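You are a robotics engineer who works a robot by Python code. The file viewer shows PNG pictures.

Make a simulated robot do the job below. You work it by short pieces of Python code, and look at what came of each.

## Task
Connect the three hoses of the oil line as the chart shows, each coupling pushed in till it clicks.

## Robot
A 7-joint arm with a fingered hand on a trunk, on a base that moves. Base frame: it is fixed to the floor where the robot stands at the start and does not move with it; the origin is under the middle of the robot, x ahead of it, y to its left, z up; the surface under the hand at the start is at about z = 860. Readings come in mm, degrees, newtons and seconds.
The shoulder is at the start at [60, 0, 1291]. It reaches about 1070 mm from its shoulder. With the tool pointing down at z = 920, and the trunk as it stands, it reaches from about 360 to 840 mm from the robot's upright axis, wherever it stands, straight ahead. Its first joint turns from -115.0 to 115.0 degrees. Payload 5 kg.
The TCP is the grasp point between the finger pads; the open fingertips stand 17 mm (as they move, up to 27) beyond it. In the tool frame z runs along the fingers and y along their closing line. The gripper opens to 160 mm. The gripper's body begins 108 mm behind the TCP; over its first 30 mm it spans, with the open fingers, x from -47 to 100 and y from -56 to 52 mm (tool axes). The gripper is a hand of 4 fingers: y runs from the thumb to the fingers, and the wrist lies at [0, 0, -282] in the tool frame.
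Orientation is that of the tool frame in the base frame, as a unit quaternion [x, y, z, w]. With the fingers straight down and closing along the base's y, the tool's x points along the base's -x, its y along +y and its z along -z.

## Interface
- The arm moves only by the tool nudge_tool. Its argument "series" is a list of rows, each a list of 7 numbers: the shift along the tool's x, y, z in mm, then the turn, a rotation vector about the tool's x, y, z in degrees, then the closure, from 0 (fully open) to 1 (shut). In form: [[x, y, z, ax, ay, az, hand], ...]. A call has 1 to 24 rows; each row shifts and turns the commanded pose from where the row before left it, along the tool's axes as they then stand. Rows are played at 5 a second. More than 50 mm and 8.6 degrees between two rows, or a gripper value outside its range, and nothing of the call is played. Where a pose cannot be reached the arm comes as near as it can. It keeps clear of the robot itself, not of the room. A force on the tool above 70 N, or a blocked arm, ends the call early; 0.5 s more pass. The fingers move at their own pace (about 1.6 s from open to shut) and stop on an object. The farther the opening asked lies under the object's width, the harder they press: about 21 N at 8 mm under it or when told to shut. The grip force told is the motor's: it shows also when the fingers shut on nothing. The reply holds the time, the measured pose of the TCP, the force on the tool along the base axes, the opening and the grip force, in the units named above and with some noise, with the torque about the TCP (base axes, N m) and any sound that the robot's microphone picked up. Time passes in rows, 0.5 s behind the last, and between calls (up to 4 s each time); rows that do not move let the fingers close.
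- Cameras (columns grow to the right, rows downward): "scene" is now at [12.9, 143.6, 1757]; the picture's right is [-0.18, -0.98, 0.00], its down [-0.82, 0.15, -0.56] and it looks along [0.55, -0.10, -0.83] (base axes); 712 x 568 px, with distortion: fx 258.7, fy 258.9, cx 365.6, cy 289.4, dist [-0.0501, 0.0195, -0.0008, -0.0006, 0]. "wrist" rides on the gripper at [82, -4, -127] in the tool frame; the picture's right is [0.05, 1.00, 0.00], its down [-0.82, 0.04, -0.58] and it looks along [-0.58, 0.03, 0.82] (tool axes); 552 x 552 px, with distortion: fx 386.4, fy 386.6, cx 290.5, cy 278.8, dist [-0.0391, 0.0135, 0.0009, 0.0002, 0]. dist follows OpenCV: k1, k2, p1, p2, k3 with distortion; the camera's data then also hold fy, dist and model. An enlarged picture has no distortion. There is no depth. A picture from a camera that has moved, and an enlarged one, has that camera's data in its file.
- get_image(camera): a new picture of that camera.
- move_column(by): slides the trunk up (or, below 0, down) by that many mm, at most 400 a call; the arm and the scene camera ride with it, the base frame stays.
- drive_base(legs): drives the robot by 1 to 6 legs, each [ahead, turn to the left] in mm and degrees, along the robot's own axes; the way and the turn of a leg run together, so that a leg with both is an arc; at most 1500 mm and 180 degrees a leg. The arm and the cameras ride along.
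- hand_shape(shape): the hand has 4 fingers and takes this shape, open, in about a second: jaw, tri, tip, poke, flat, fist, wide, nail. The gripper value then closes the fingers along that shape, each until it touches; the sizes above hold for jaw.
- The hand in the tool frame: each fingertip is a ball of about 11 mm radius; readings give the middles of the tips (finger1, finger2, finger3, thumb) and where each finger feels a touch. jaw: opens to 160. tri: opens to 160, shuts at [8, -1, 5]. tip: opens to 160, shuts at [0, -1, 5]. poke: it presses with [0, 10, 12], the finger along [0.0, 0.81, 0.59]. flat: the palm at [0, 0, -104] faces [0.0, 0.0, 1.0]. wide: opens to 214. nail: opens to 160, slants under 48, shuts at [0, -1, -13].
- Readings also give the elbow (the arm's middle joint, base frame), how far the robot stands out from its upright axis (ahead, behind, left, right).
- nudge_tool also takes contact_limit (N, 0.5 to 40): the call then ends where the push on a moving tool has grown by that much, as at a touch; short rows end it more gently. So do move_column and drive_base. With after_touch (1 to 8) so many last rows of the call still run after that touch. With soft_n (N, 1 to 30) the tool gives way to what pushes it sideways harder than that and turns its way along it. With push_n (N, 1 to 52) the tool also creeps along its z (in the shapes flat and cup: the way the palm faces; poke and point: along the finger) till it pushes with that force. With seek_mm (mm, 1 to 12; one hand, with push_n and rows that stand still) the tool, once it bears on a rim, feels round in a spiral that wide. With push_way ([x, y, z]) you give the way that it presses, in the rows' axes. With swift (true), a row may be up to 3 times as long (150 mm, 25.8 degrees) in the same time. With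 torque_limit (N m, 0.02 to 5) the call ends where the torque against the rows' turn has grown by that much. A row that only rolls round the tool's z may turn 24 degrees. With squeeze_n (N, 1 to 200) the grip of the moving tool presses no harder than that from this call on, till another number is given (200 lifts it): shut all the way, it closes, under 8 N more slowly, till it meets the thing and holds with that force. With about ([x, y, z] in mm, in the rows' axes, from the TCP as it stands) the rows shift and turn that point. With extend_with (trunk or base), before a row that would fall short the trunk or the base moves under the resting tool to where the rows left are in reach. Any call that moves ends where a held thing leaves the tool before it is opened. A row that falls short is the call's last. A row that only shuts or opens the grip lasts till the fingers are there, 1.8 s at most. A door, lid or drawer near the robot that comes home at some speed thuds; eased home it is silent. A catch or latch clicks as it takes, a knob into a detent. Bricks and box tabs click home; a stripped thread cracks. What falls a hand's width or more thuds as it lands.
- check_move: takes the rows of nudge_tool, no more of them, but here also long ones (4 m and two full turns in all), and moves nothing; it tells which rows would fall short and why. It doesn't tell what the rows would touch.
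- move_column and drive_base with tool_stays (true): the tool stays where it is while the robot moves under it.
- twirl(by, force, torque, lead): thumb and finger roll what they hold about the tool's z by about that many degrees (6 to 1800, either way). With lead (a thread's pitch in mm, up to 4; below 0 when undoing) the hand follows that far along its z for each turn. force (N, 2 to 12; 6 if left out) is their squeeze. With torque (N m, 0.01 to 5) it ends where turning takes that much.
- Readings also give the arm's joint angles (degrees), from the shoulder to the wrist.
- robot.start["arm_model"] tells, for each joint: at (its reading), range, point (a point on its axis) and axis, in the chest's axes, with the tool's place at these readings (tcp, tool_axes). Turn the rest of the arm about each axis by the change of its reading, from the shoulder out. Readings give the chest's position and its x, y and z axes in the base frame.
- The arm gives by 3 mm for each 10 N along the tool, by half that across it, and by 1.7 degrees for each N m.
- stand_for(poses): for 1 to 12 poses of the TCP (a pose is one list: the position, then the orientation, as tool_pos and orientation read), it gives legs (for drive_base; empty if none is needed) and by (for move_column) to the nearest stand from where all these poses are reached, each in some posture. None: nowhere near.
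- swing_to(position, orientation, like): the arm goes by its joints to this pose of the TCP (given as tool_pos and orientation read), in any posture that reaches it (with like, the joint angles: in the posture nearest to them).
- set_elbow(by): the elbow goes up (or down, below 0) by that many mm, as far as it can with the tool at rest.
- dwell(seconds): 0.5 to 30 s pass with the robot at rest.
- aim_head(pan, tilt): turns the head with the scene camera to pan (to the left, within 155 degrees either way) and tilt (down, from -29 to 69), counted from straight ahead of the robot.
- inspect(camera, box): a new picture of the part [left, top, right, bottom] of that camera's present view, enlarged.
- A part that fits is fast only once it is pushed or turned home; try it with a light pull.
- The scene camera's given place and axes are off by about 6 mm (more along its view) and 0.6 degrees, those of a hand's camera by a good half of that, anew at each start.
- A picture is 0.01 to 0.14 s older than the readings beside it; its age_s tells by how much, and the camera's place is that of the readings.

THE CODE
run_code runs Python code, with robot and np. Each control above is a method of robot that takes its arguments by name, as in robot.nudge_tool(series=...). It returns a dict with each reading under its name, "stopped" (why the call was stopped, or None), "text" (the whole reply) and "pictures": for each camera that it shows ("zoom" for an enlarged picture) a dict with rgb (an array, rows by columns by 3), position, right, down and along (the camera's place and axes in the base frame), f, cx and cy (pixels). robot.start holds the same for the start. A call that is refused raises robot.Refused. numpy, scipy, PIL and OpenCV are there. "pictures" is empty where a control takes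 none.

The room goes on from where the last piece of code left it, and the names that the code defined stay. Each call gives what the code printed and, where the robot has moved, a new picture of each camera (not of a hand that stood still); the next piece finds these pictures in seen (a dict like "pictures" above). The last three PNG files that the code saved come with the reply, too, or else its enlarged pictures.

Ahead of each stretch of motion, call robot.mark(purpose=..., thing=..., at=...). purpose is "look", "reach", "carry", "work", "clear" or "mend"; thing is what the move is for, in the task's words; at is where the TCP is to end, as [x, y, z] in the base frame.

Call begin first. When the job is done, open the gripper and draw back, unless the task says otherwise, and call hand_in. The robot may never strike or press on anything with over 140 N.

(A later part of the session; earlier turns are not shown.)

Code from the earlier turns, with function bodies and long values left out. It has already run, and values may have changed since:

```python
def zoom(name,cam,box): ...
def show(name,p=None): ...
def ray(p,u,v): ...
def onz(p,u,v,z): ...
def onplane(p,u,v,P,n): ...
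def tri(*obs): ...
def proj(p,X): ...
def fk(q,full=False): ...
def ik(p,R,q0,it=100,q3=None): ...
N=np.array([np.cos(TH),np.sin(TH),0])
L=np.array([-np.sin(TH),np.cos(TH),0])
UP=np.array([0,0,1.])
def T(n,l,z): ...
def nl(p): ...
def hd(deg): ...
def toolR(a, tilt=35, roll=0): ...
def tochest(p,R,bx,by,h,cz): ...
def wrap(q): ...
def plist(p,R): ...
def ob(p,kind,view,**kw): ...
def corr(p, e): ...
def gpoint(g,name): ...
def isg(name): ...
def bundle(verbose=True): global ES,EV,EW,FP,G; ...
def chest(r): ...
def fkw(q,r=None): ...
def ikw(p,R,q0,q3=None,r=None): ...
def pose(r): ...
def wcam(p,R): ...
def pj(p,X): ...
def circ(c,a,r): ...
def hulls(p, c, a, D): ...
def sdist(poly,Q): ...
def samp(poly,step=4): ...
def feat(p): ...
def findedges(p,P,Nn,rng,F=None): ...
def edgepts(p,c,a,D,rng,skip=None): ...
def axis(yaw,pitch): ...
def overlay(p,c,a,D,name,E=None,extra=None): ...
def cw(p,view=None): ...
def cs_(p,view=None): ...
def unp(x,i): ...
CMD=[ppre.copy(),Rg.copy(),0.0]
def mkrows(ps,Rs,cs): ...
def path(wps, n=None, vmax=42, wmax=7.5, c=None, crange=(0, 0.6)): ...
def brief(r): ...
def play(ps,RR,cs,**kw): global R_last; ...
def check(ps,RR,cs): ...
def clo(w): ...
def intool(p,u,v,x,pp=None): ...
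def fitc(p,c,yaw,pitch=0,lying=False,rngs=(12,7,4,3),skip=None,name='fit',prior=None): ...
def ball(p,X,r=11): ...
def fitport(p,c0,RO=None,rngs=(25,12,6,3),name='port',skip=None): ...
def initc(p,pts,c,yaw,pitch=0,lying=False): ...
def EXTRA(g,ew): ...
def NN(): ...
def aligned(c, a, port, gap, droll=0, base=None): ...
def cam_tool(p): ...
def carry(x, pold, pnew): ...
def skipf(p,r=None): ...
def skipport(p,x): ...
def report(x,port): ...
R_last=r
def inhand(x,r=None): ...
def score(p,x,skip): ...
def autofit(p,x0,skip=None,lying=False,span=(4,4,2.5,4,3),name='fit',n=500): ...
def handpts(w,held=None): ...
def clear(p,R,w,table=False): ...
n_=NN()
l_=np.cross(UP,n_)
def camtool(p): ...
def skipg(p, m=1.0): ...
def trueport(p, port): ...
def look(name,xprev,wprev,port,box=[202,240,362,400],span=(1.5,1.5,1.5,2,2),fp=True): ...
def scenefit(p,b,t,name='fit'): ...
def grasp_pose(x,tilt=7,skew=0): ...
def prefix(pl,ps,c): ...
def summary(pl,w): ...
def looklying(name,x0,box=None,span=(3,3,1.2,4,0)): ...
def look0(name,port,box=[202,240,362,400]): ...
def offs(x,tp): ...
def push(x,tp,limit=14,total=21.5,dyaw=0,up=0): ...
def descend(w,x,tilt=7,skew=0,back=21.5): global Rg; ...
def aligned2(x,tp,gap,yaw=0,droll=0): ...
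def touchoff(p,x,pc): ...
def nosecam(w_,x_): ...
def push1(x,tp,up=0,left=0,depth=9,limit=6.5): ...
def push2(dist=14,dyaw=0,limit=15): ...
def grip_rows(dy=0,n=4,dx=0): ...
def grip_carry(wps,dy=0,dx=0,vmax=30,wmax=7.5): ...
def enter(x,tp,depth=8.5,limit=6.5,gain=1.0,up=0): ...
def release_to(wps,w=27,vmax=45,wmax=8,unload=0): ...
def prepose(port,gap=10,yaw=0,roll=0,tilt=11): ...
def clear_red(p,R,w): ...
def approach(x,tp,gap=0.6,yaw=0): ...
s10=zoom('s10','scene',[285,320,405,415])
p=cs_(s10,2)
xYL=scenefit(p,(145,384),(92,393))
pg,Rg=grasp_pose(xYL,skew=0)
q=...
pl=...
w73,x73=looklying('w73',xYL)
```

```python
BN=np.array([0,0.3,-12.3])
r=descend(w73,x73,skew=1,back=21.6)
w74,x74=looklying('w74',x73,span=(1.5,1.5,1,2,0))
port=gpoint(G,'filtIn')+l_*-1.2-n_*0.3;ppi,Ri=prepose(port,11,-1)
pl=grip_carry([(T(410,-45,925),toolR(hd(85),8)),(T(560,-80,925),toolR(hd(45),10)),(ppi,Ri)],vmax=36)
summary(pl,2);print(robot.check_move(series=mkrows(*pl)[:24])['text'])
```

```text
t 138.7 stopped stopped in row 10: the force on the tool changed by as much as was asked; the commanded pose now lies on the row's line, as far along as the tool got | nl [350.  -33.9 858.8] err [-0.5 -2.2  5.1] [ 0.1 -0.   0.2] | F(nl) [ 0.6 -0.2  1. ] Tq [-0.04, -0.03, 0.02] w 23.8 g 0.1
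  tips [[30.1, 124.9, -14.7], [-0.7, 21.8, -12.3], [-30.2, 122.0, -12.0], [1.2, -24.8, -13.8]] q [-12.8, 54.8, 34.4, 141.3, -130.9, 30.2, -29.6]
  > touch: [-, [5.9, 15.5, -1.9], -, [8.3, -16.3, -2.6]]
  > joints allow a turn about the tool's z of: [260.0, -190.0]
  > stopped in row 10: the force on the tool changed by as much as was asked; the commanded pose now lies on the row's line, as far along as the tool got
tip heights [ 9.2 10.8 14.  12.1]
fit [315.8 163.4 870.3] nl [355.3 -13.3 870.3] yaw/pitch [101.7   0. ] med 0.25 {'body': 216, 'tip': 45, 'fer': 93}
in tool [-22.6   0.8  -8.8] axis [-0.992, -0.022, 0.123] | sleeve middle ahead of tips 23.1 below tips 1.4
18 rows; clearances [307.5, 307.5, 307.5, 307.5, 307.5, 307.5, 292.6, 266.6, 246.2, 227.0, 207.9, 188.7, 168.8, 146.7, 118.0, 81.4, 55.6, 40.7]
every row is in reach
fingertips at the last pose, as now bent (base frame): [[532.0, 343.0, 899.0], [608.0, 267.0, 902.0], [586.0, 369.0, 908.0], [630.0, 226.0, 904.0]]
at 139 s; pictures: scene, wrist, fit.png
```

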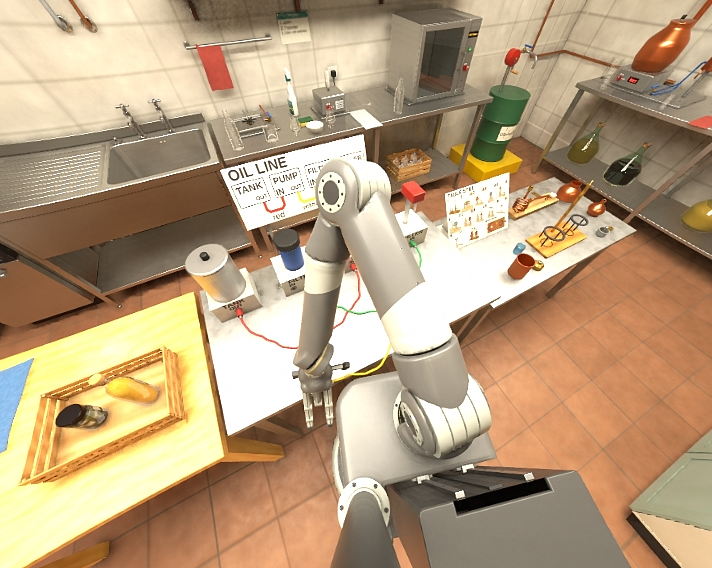

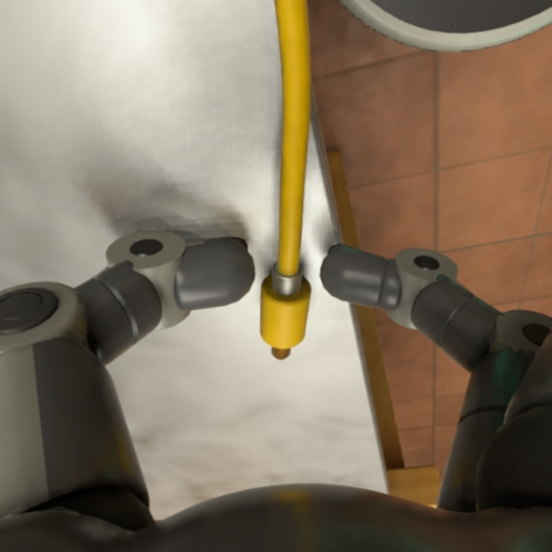

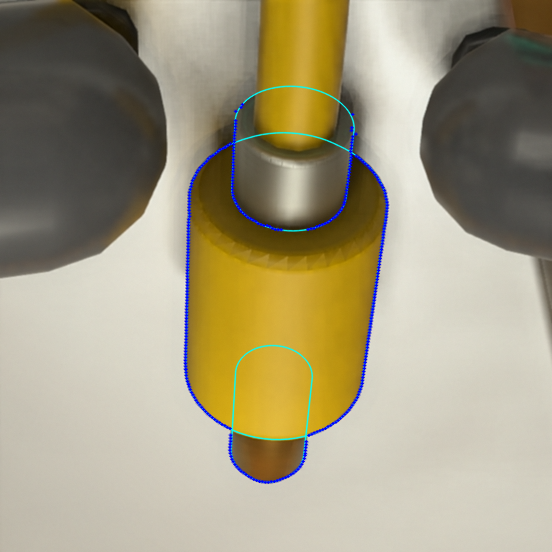

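```python
pl=grip_carry([(T(410,-45,925),toolR(hd(85),8)),(T(560,-80,925),toolR(hd(45),10)),(ppi,Ri)],dx=-0.7,vmax=32,wmax=7)
robot.mark(purpose='carry',thing='yellow hose coupling to FILTER IN',at=[float(v) for v in ppi])
r=play(*pl)
w75,x75,pc,tp=look0('w75',port);nosecam(w75,x75)
```

```text
t 143.0 stopped None | nl [665.6 -89.3 891.8] err [1.7 2.3 1.8] [-0.1  0.1  0.1] | F(nl) [ 1.4 -0.2 -0.2] Tq [0.01, 0.0, 0.02] w 0.2 g 9.5
  tips [[30.0, 93.9, 4.7], [-0.6, 8.7, -12.4], [-30.4, 93.6, 5.1], [-0.1, -15.1, -13.6]] q [-7.4, 57.2, 31.2, 101.7, -74.7, 34.7, -32.2]
  > touch: [-, [-8.8, 6.6, -8.9], -, [-10.2, -10.0, -9.1]]
  > joints allow a turn about the tool's z of: [320.0, -140.0]
fit [640.2 256.4 902.1] nl [683.5 -92.1 902.1] yaw/pitch [30.8 -1. ] med 0.2 {'body': 82, 'tip': 33, 'fer': 2}
in tool [-19.5  -2.5  -6.7] axis [-0.978, 0.04, 0.206] | sleeve middle ahead of tips 20.0 below tips 2.2
port [679.6 276.6 898.3] nl [727.7 -93.9 898.3] shift [-0.  -0.8  0. ] R 12.76 med 0.01 103
nose rel port (ahead,left,up) [-11.27, 2.41, 1.0] yaw err 1.4 pitch -1.03
nose in cam [-2.95, 31.68, 178.11] mid [-2.74, 11.58, 156.5]
at 143 s; pictures: scene, wrist, fit.png, port.png, w75.png
```

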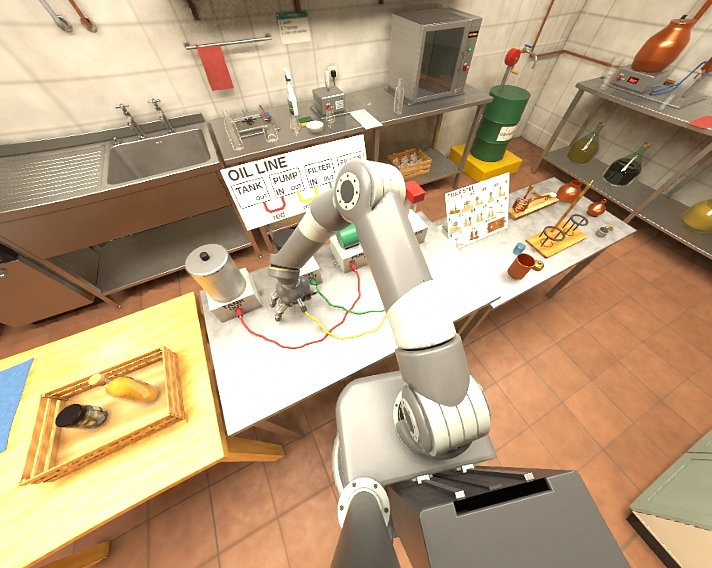

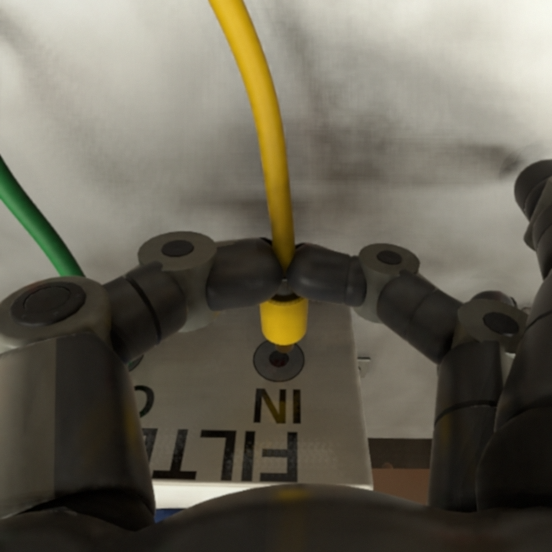

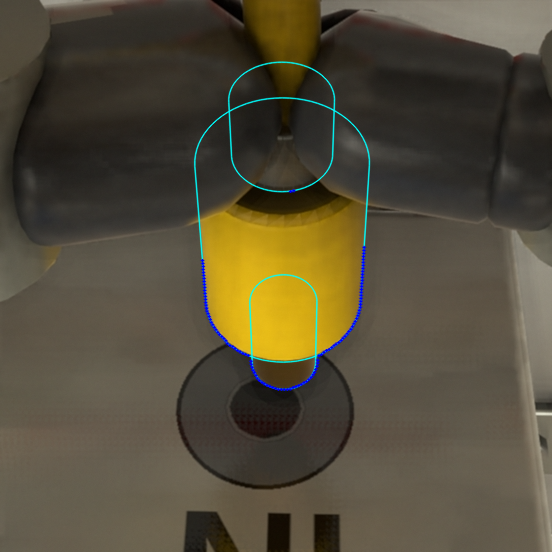

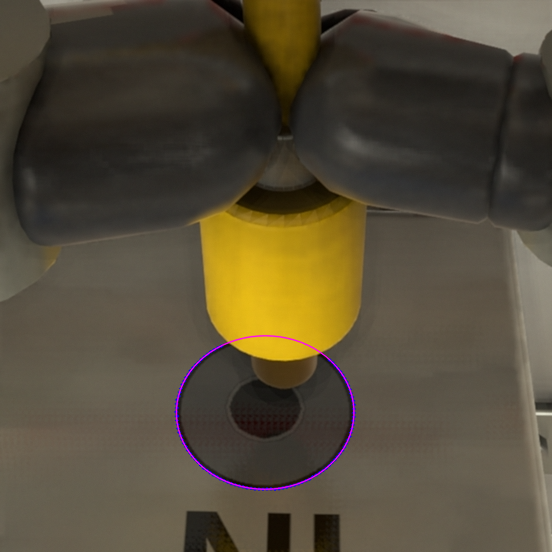

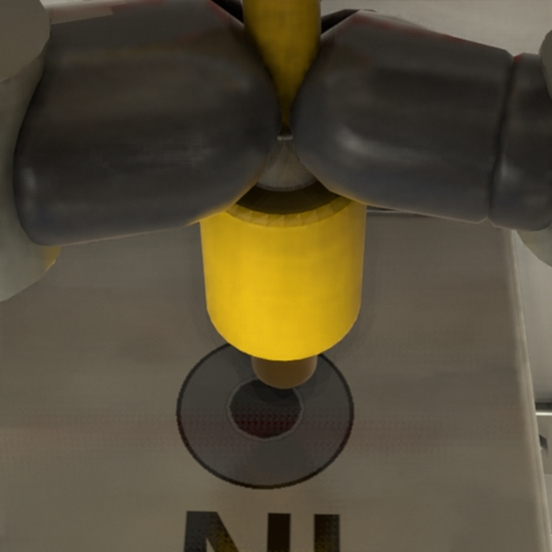

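```python
robot.mark(purpose='work',thing='yellow hose coupling into FILTER IN',at=[float(v) for v in CMD[0]+n_*28])
r=approach(x75,tp,0.8,yaw=0.3)
w76,x76,pc,tp=look('w76',x75,w75,pc);nosecam(w76,x76);touchoff(cw(w76),x76,pc)
```

```text
t 144.6 stopped None | nl [674.9 -90.6 889.5] err [0.3 2.5 1.3] [-0.1 -0.2  0.3] | F(nl) [-0.7  0.3 -0.5] Tq [-0.01, 0.02, 0.02] w 0.2 g 9.6
  tips [[30.0, 93.9, 4.7], [-0.4, 8.8, -11.1], [-30.4, 93.6, 5.1], [0.1, -15.5, -12.9]] q [-8.2, 57.4, 30.1, 100.9, -75.7, 33.6, -30.0]
  > touch: [-, [-9.0, 7.2, -8.2], -, [-10.7, -9.8, -9.5]]
  > joints allow a turn about the tool's z of: [310.0, -140.0]
fit [649.2 260.5 900.2] nl [693.3 -92.9 900.2] yaw/pitch [29.8  0.5] med 0.18 {'body': 90, 'tip': 33, 'fer': 8}
in tool [-20.3  -1.7  -6.6] axis [-0.979, 0.039, 0.202] | sleeve middle ahead of tips 20.9 below tips 1.3
port [679.9 277.7 898.5] nl [728.5 -93.1 898.5] shift [0.8 0.8 0.2] R 12.76 med 0.01 95
nose rel port (ahead,left,up) [-2.22, 0.28, -0.27] yaw err 0.43 pitch 0.49
nose in cam [-3.18, 31.46, 178.36] mid [-2.92, 11.27, 156.84]
if touching: left, up 0.26 -1.73
at 145 s; pictures: scene, wrist, fit.png, port.png, w76.png
```

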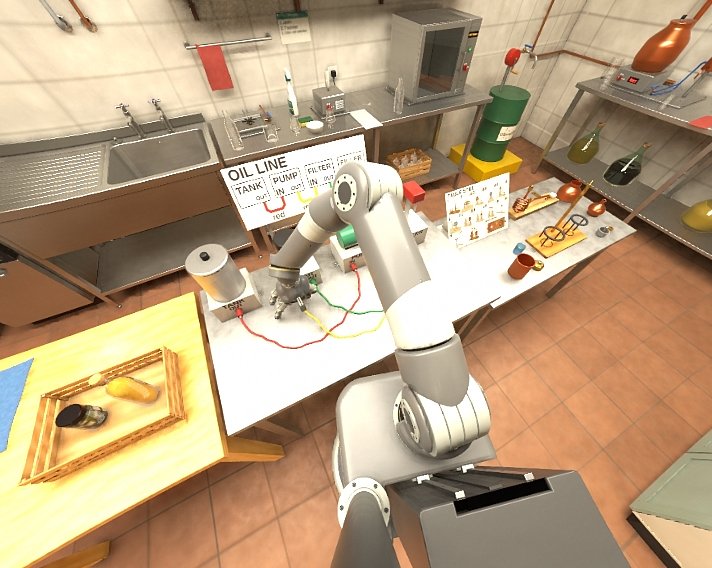

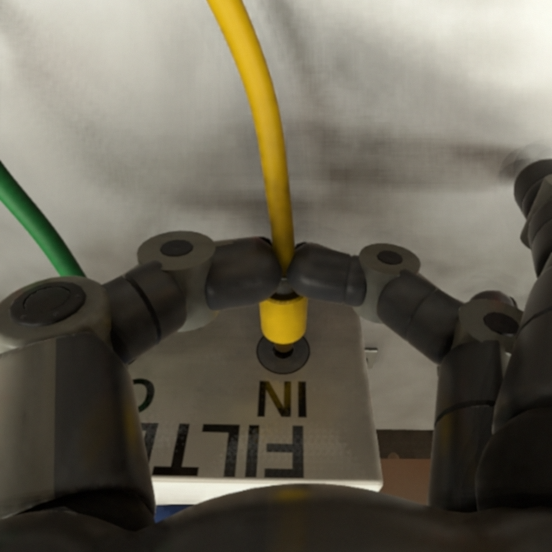

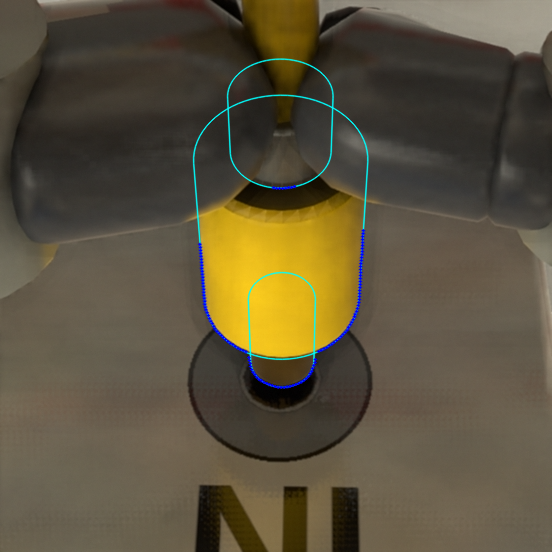

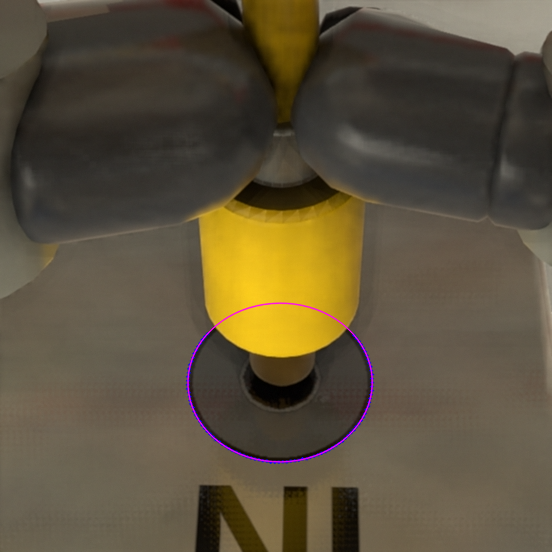

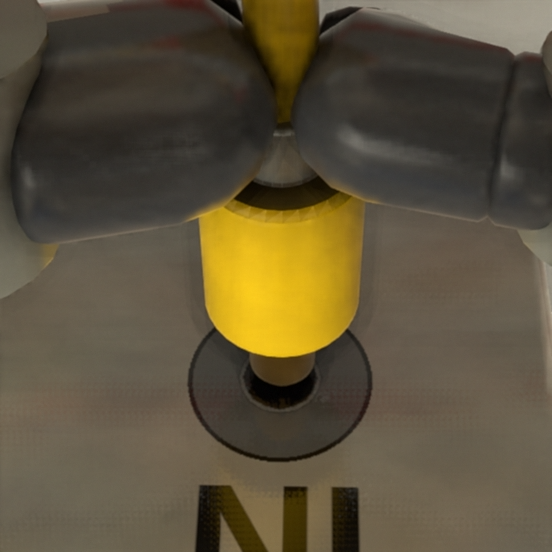

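```python
p0=CMD[0].copy()
r=play(np.array([p0+n_*1.2-l_*0.2,p0+n_*2.3-l_*0.2]),np.array([CMD[1]]*2),[1.0]*2)
w77,x77,pc,tp=look('w77',x76,w76,pc);nosecam(w77,x77);touchoff(cw(w77),x77,pc)
```

```text
t 145.2 stopped None | nl [675.9 -90.8 888.6] err [-1.   2.4  0.4] [-0.1 -0.2  0.3] | F(nl) [ 0.   0.2 -0.2] Tq [0.03, 0.0, 0.0] w 0.2 g 9.6
  tips [[30.0, 93.9, 4.7], [-0.4, 8.8, -11.1], [-30.4, 93.6, 5.1], [0.1, -15.5, -12.9]] q [-8.3, 57.6, 30.2, 100.6, -75.5, 33.8, -30.3]
  > touch: [-, [-10.0, 7.4, -9.1], -, [-9.6, -9.8, -9.7]]
  > joints allow a turn about the tool's z of: [310.0, -140.0]
fit [649.4 262.8 900.5] nl [694.6 -91.  900.5] yaw/pitch [29.8  0.4] med 0.17 {'body': 100, 'tip': 33, 'fer': 12}
in tool [-20.8   0.4  -7.7] axis [-0.979, 0.038, 0.202] | sleeve middle ahead of tips 21.2 below tips 0.0
port [679.1 278.9 899.2] nl [728.4 -91.7 899.2] shift [-0.1  1.4  0.7] R 12.76 med 0.02 96
nose rel port (ahead,left,up) [-0.84, 0.73, -0.73] yaw err 0.4 pitch 0.44
nose in cam [-3.19, 31.43, 178.29] mid [-2.91, 11.25, 156.75]
if touching: left, up 0.74 -1.29
at 145 s; pictures: scene, wrist, fit.png, port.png, w77.png
```

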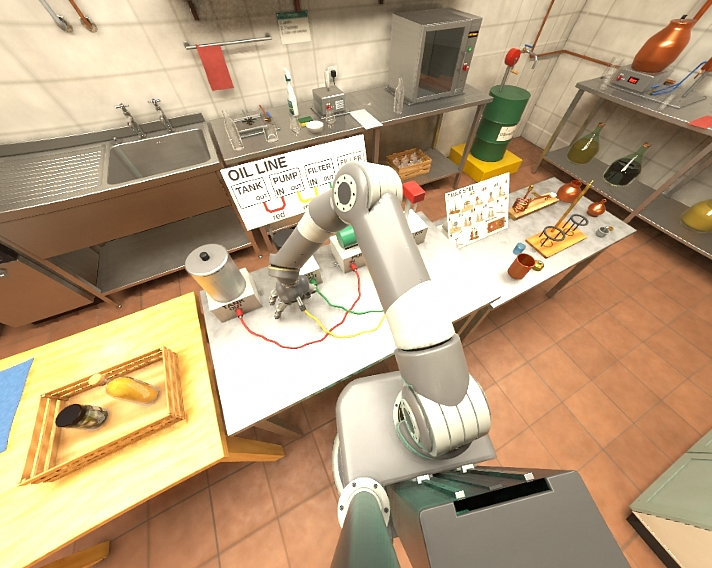

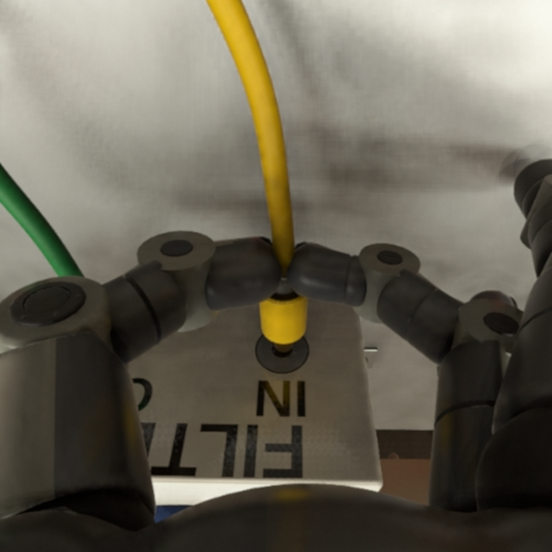

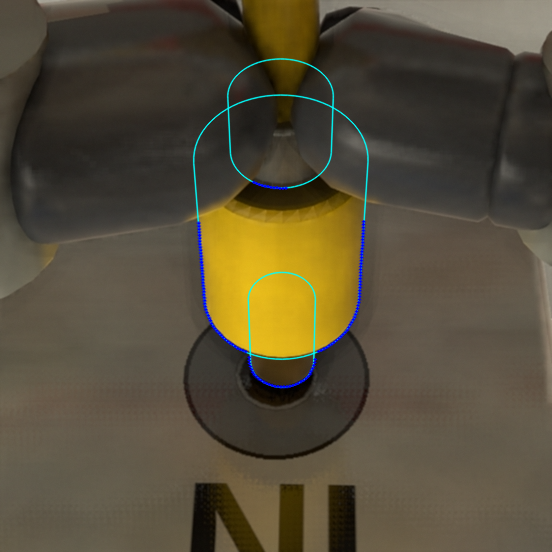

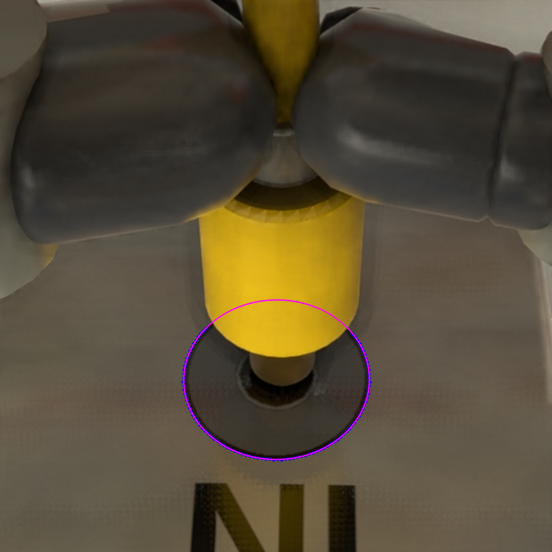

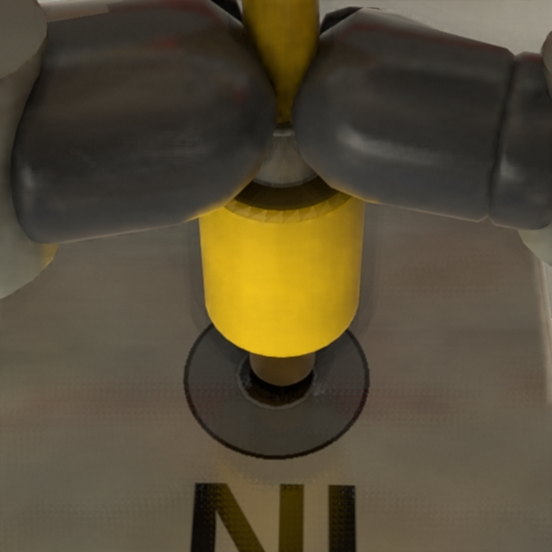

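```python
p0=CMD[0].copy()
r=play(np.array([p0+n_*0.6-l_*0.7+UP*0.7]),np.array([CMD[1]]),[1.0])
w78,x78,pc,tp=look('w78',x77,w77,pc);touchoff(cw(w78),x78,pc)
g,le,u=offs(x78,tp)
if np.hypot(le,u)<0.8:
    r=enter(x78,tp,depth=8,gain=0.8)
    if not r['stopped'] and nl(np.array(r['contact_force']))[0]>-5.5:
        r=push2(dist=14.5,dyaw=0,limit=22)
    zoom('w79','wrist',[202,240,362,400]);show('w79')
```

```text
t 145.7 stopped None | nl [676.5 -92.2 889.2] err [-1.   1.8  0.3] [-0.1 -0.2  0.3] | F(nl) [-0.2 -0.5 -0.5] Tq [0.02, 0.02, -0.01] w 0.2 g 9.0
  tips [[30.0, 93.9, 4.7], [-0.4, 8.8, -11.1], [-30.4, 93.6, 5.1], [0.1, -15.5, -12.9]] q [-8.2, 57.6, 30.2, 100.5, -75.5, 33.8, -30.4]
  > touch: [-, [-9.3, 6.9, -8.6], -, [-9.7, -9.9, -9.3]]
  > joints allow a turn about the tool's z of: [310.0, -140.0]
fit [651.4 261.2 900.3] nl [695.5 -93.4 900.3] yaw/pitch [29.9  0.3] med 0.17 {'body': 97, 'tip': 33, 'fer': 12}
in tool [-20.9  -0.6  -6.8] axis [-0.978, 0.041, 0.204] | sleeve middle ahead of tips 21.5 below tips 0.8
port [680.3 278.1 899.1] nl [729.  -93.  899.1] shift [ 0.6 -1.3 -0.1] R 12.76 med 0.02 96
nose rel port (ahead,left,up) [-0.48, -0.31, -0.91] yaw err 0.51 pitch 0.32
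if touching: left, up -0.32 -1.25
at 146 s; pictures: scene, wrist, fit.png, port.png, w78.png
```

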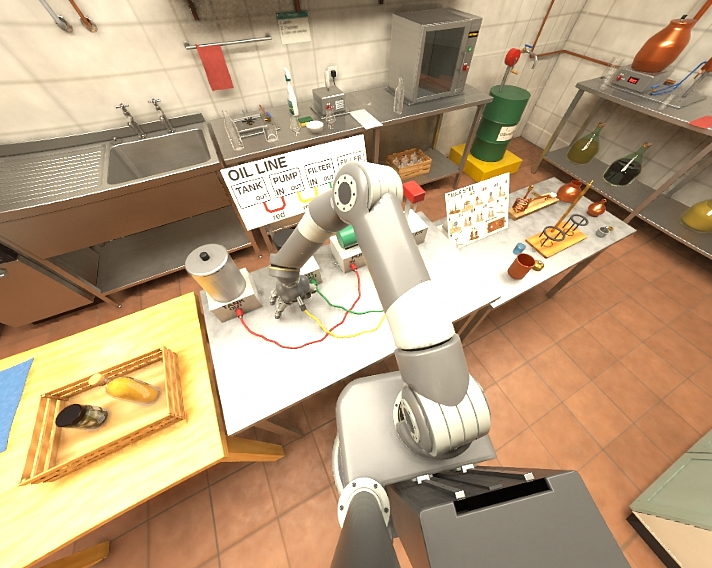

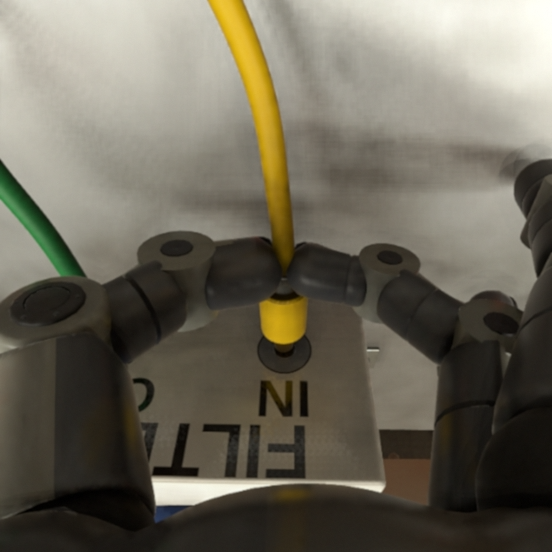

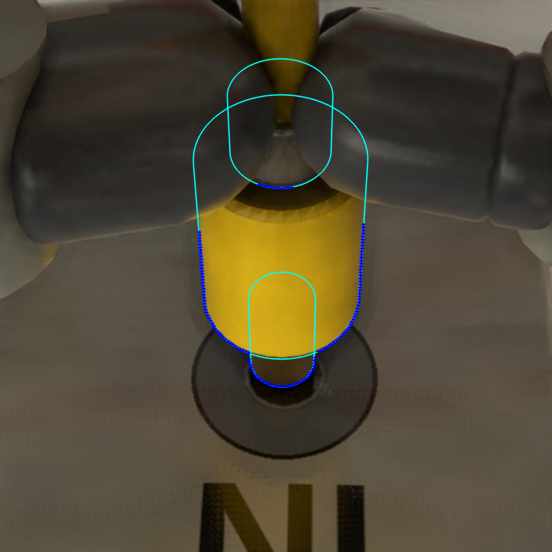

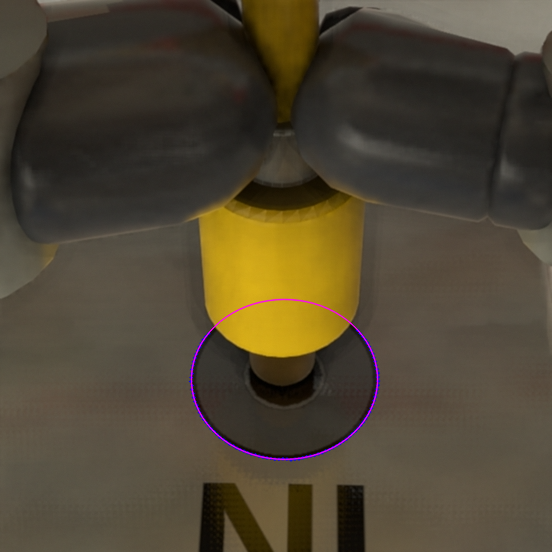

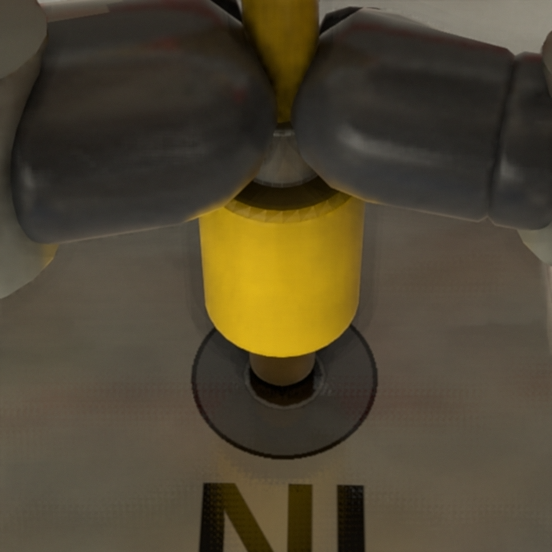

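```python
r=enter(x78,tp,depth=8,gain=0.8)
if not r['stopped'] and nl(np.array(r['contact_force']))[0]>-5.5:
    r=push2(dist=14.5,dyaw=0,limit=22)
zoom('w79','wrist',[202,240,362,400]);show('w79')
```

```text
t 147.4 stopped None | nl [684.3 -89.9 888.3] err [-2.8  3.8 -1.3] [-0.  -0.   0.2] | F(nl) [-2.9 -0.8 -0.4] Tq [0.02, -0.02, -0.05] w 0.2 g 20.9
  tips [[30.0, 93.9, 4.7], [-0.1, 8.6, -11.6], [-30.4, 93.6, 5.1], [0.1, -15.5, -12.9]] q [-8.1, 58.5, 30.6, 98.6, -74.6, 34.9, -32.5]
  > touch: [-, [-8.8, 7.4, -9.9], -, [-8.2, -9.8, -9.4]]
  > joints allow a turn about the tool's z of: [310.0, -140.0]
t 149.0 stopped None | nl [692.9 -90.5 887.7] err [-8.8  3.2 -1.9] [-0.3  0.1  0.2] | F(nl) [-15.7  -0.8   1.5] Tq [0.05, -0.09, -0.03] w 0.2 g 21.3
  tips [[30.0, 93.9, 4.7], [-0.1, 8.6, -11.6], [-30.4, 93.6, 5.1], [-0.6, -14.9, -14.7]] q [-7.9, 59.6, 31.1, 96.4, -73.5, 36.4, -35.1]
  > touch: [-, [-7.8, 6.6, -11.1], -, [-8.4, -7.1, -5.1]]
  > joints allow a turn about the tool's z of: [310.0, -130.0]
  > heard: snap
at 149 s; pictures: scene, wrist, w79.png
```

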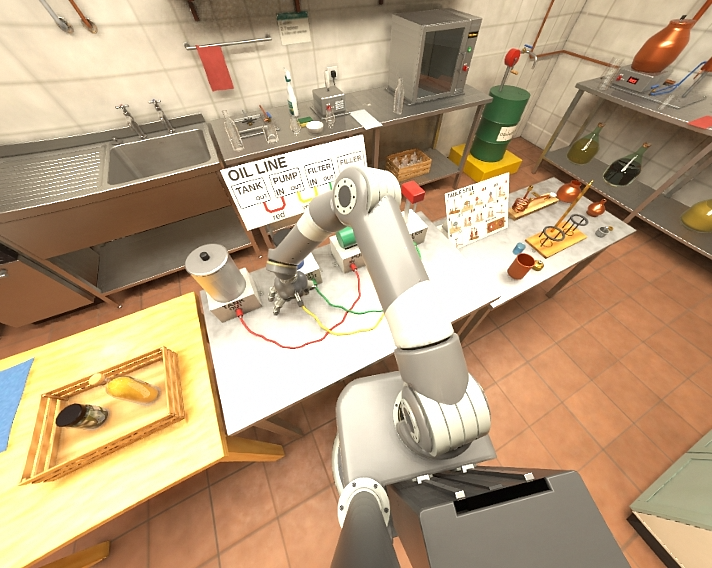

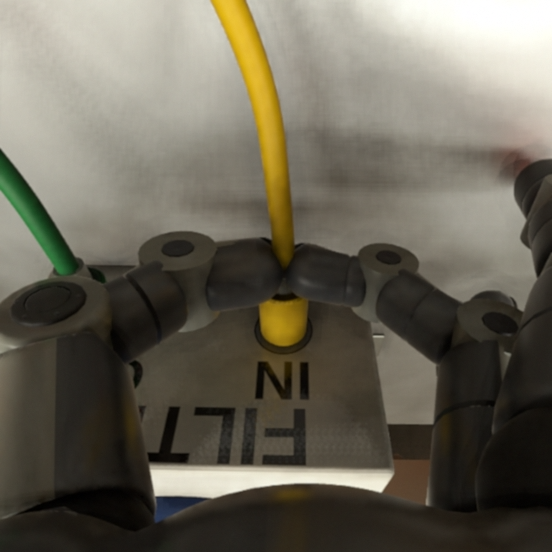

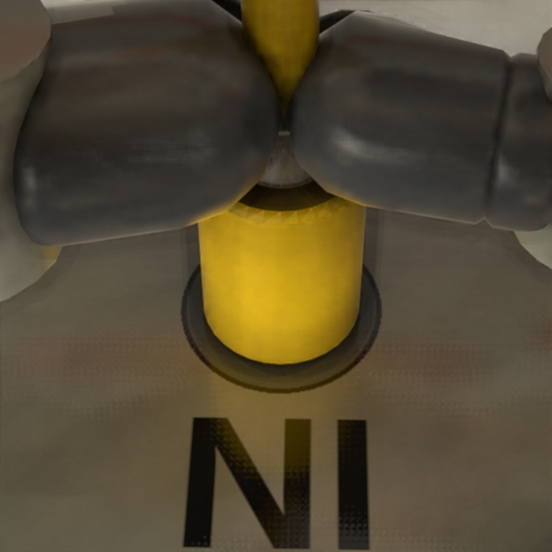

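```python
pend=T(490,-330,1150)
pl=release_to([(CMD[0]-n_*45+UP*50,CMD[1]),(pend,toolR(hd(27),8))],unload=8,vmax=42)
n=len(pl[0]);pl[2]=np.array([clo(27)]*4+list(np.linspace(clo(27),0,5)[1:])+[0.0]*(n-8))
print([clear(p_i,R_i,160*(1-c))[0] for p_i,R_i,c in zip(*pl)]);print(robot.check_move(series=mkrows(*pl))['text'])
robot.mark(purpose='clear',thing='yellow hose coupling in FILTER IN',at=[float(v) for v in pend])
r=play(*pl)
zoom('e1','scene',[215,265,335,360]);zoom('e2','scene',[320,215,440,310])
```

```text
[9.5, 9.9, 16.8, 35.9, 63.0, 95.2, 129.4, 153.7, 166.1, 175.5, 186.8, 204.5, 223.2, 234.0]
every row is in reach
fingertips at the last pose, as now bent (base frame): [[520.0, 27.0, 1142.0], [583.0, -36.0, 1163.0], [572.0, 54.0, 1150.0], [593.0, -57.0, 1165.0]]
t 152.3 stopped None | nl [ 490.8 -328.7 1150.7] err [0.8 1.3 0.7] [0.1 0.1 0.5] | F(nl) [-0.5 -0.2  0.3] Tq [0.0, -0.03, 0.0] w 160.1 g 0.1
  tips [[30.0, 124.4, -15.5], [-0.3, 90.3, 7.1], [-29.8, 121.3, -13.1], [-0.3, -93.1, 3.9]] q [51.6, 6.8, 55.3, 130.3, -17.5, 44.4, -109.1]
  > joints allow a turn about the tool's z of: [280.0, -100.0]
at 152 s; pictures: scene, wrist, 268_zoom.png, 269_zoom.png
```

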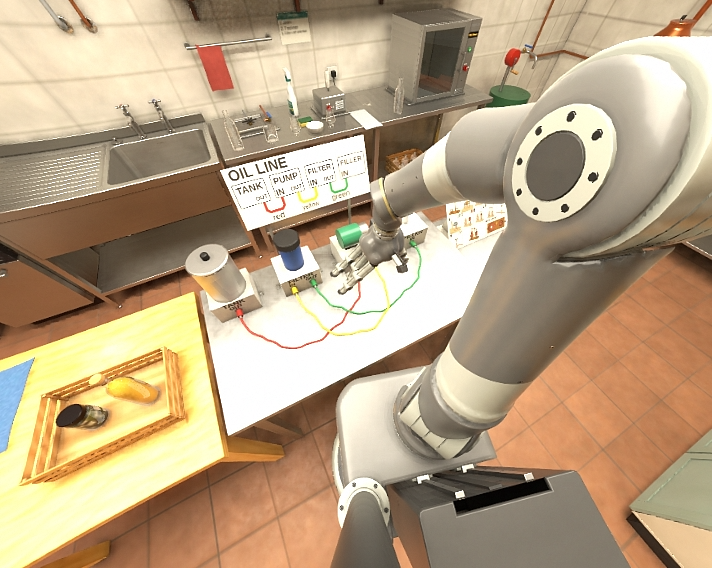

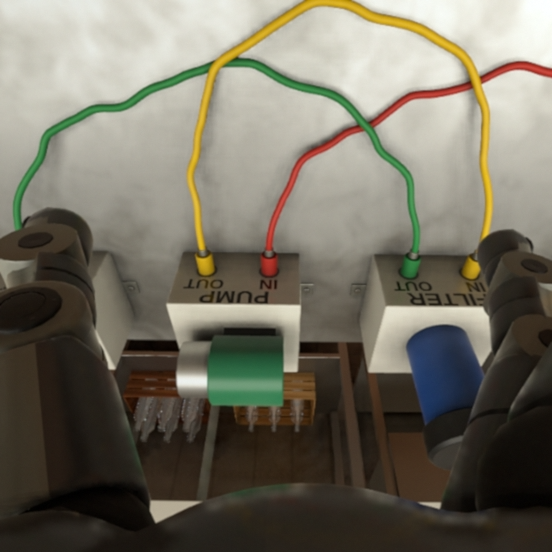

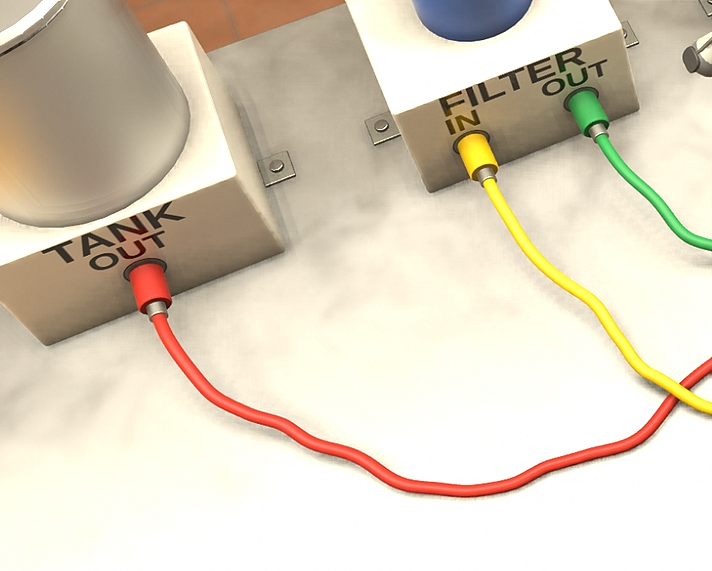

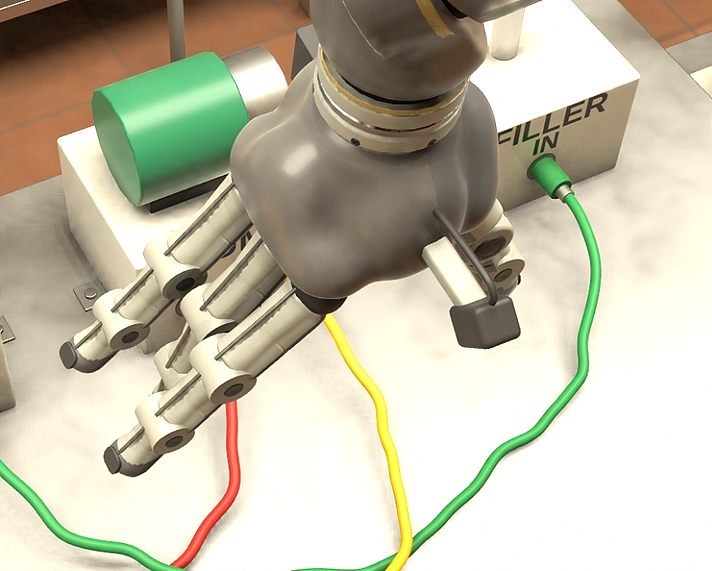

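```python
zoom('e3','wrist',[185,225,291,331]);zoom('e4','wrist',[390,225,496,331]);zoom('e5','scene',[222,295,262,327])
```

```text
at 152 s; pictures: 271_zoom.png, 272_zoom.png, 273_zoom.png
```

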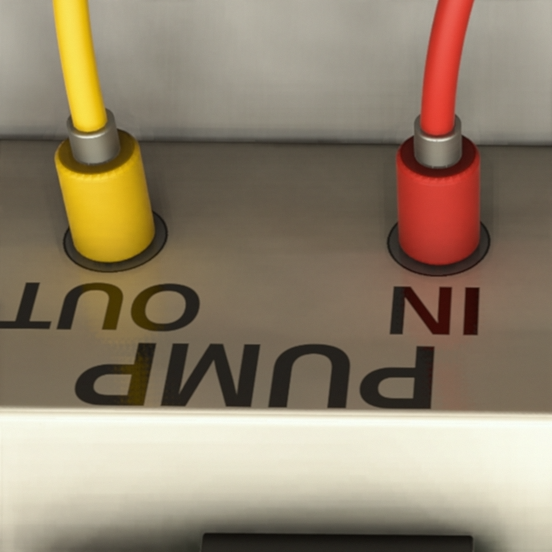

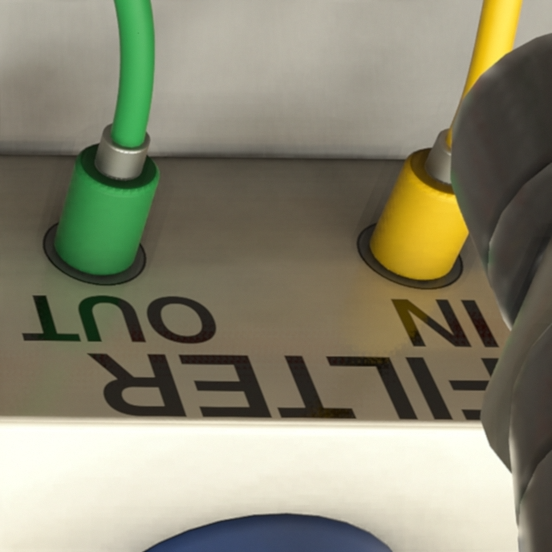

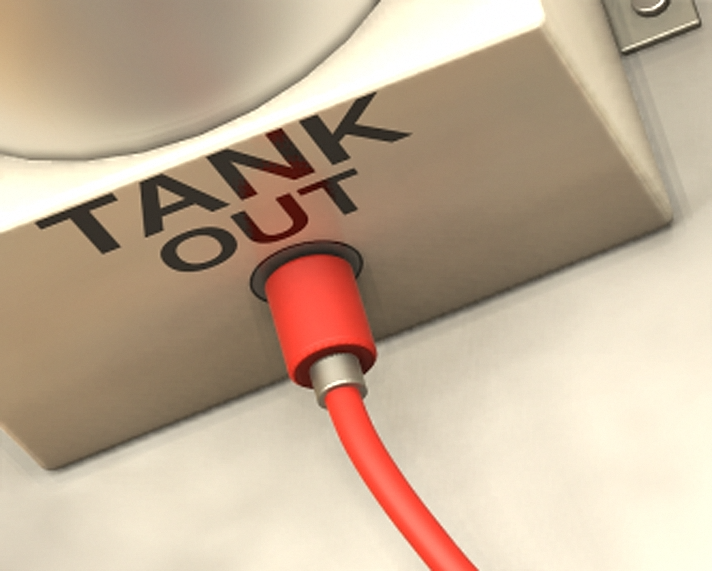

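Request:
hand_in()

```text
Handed in.
```

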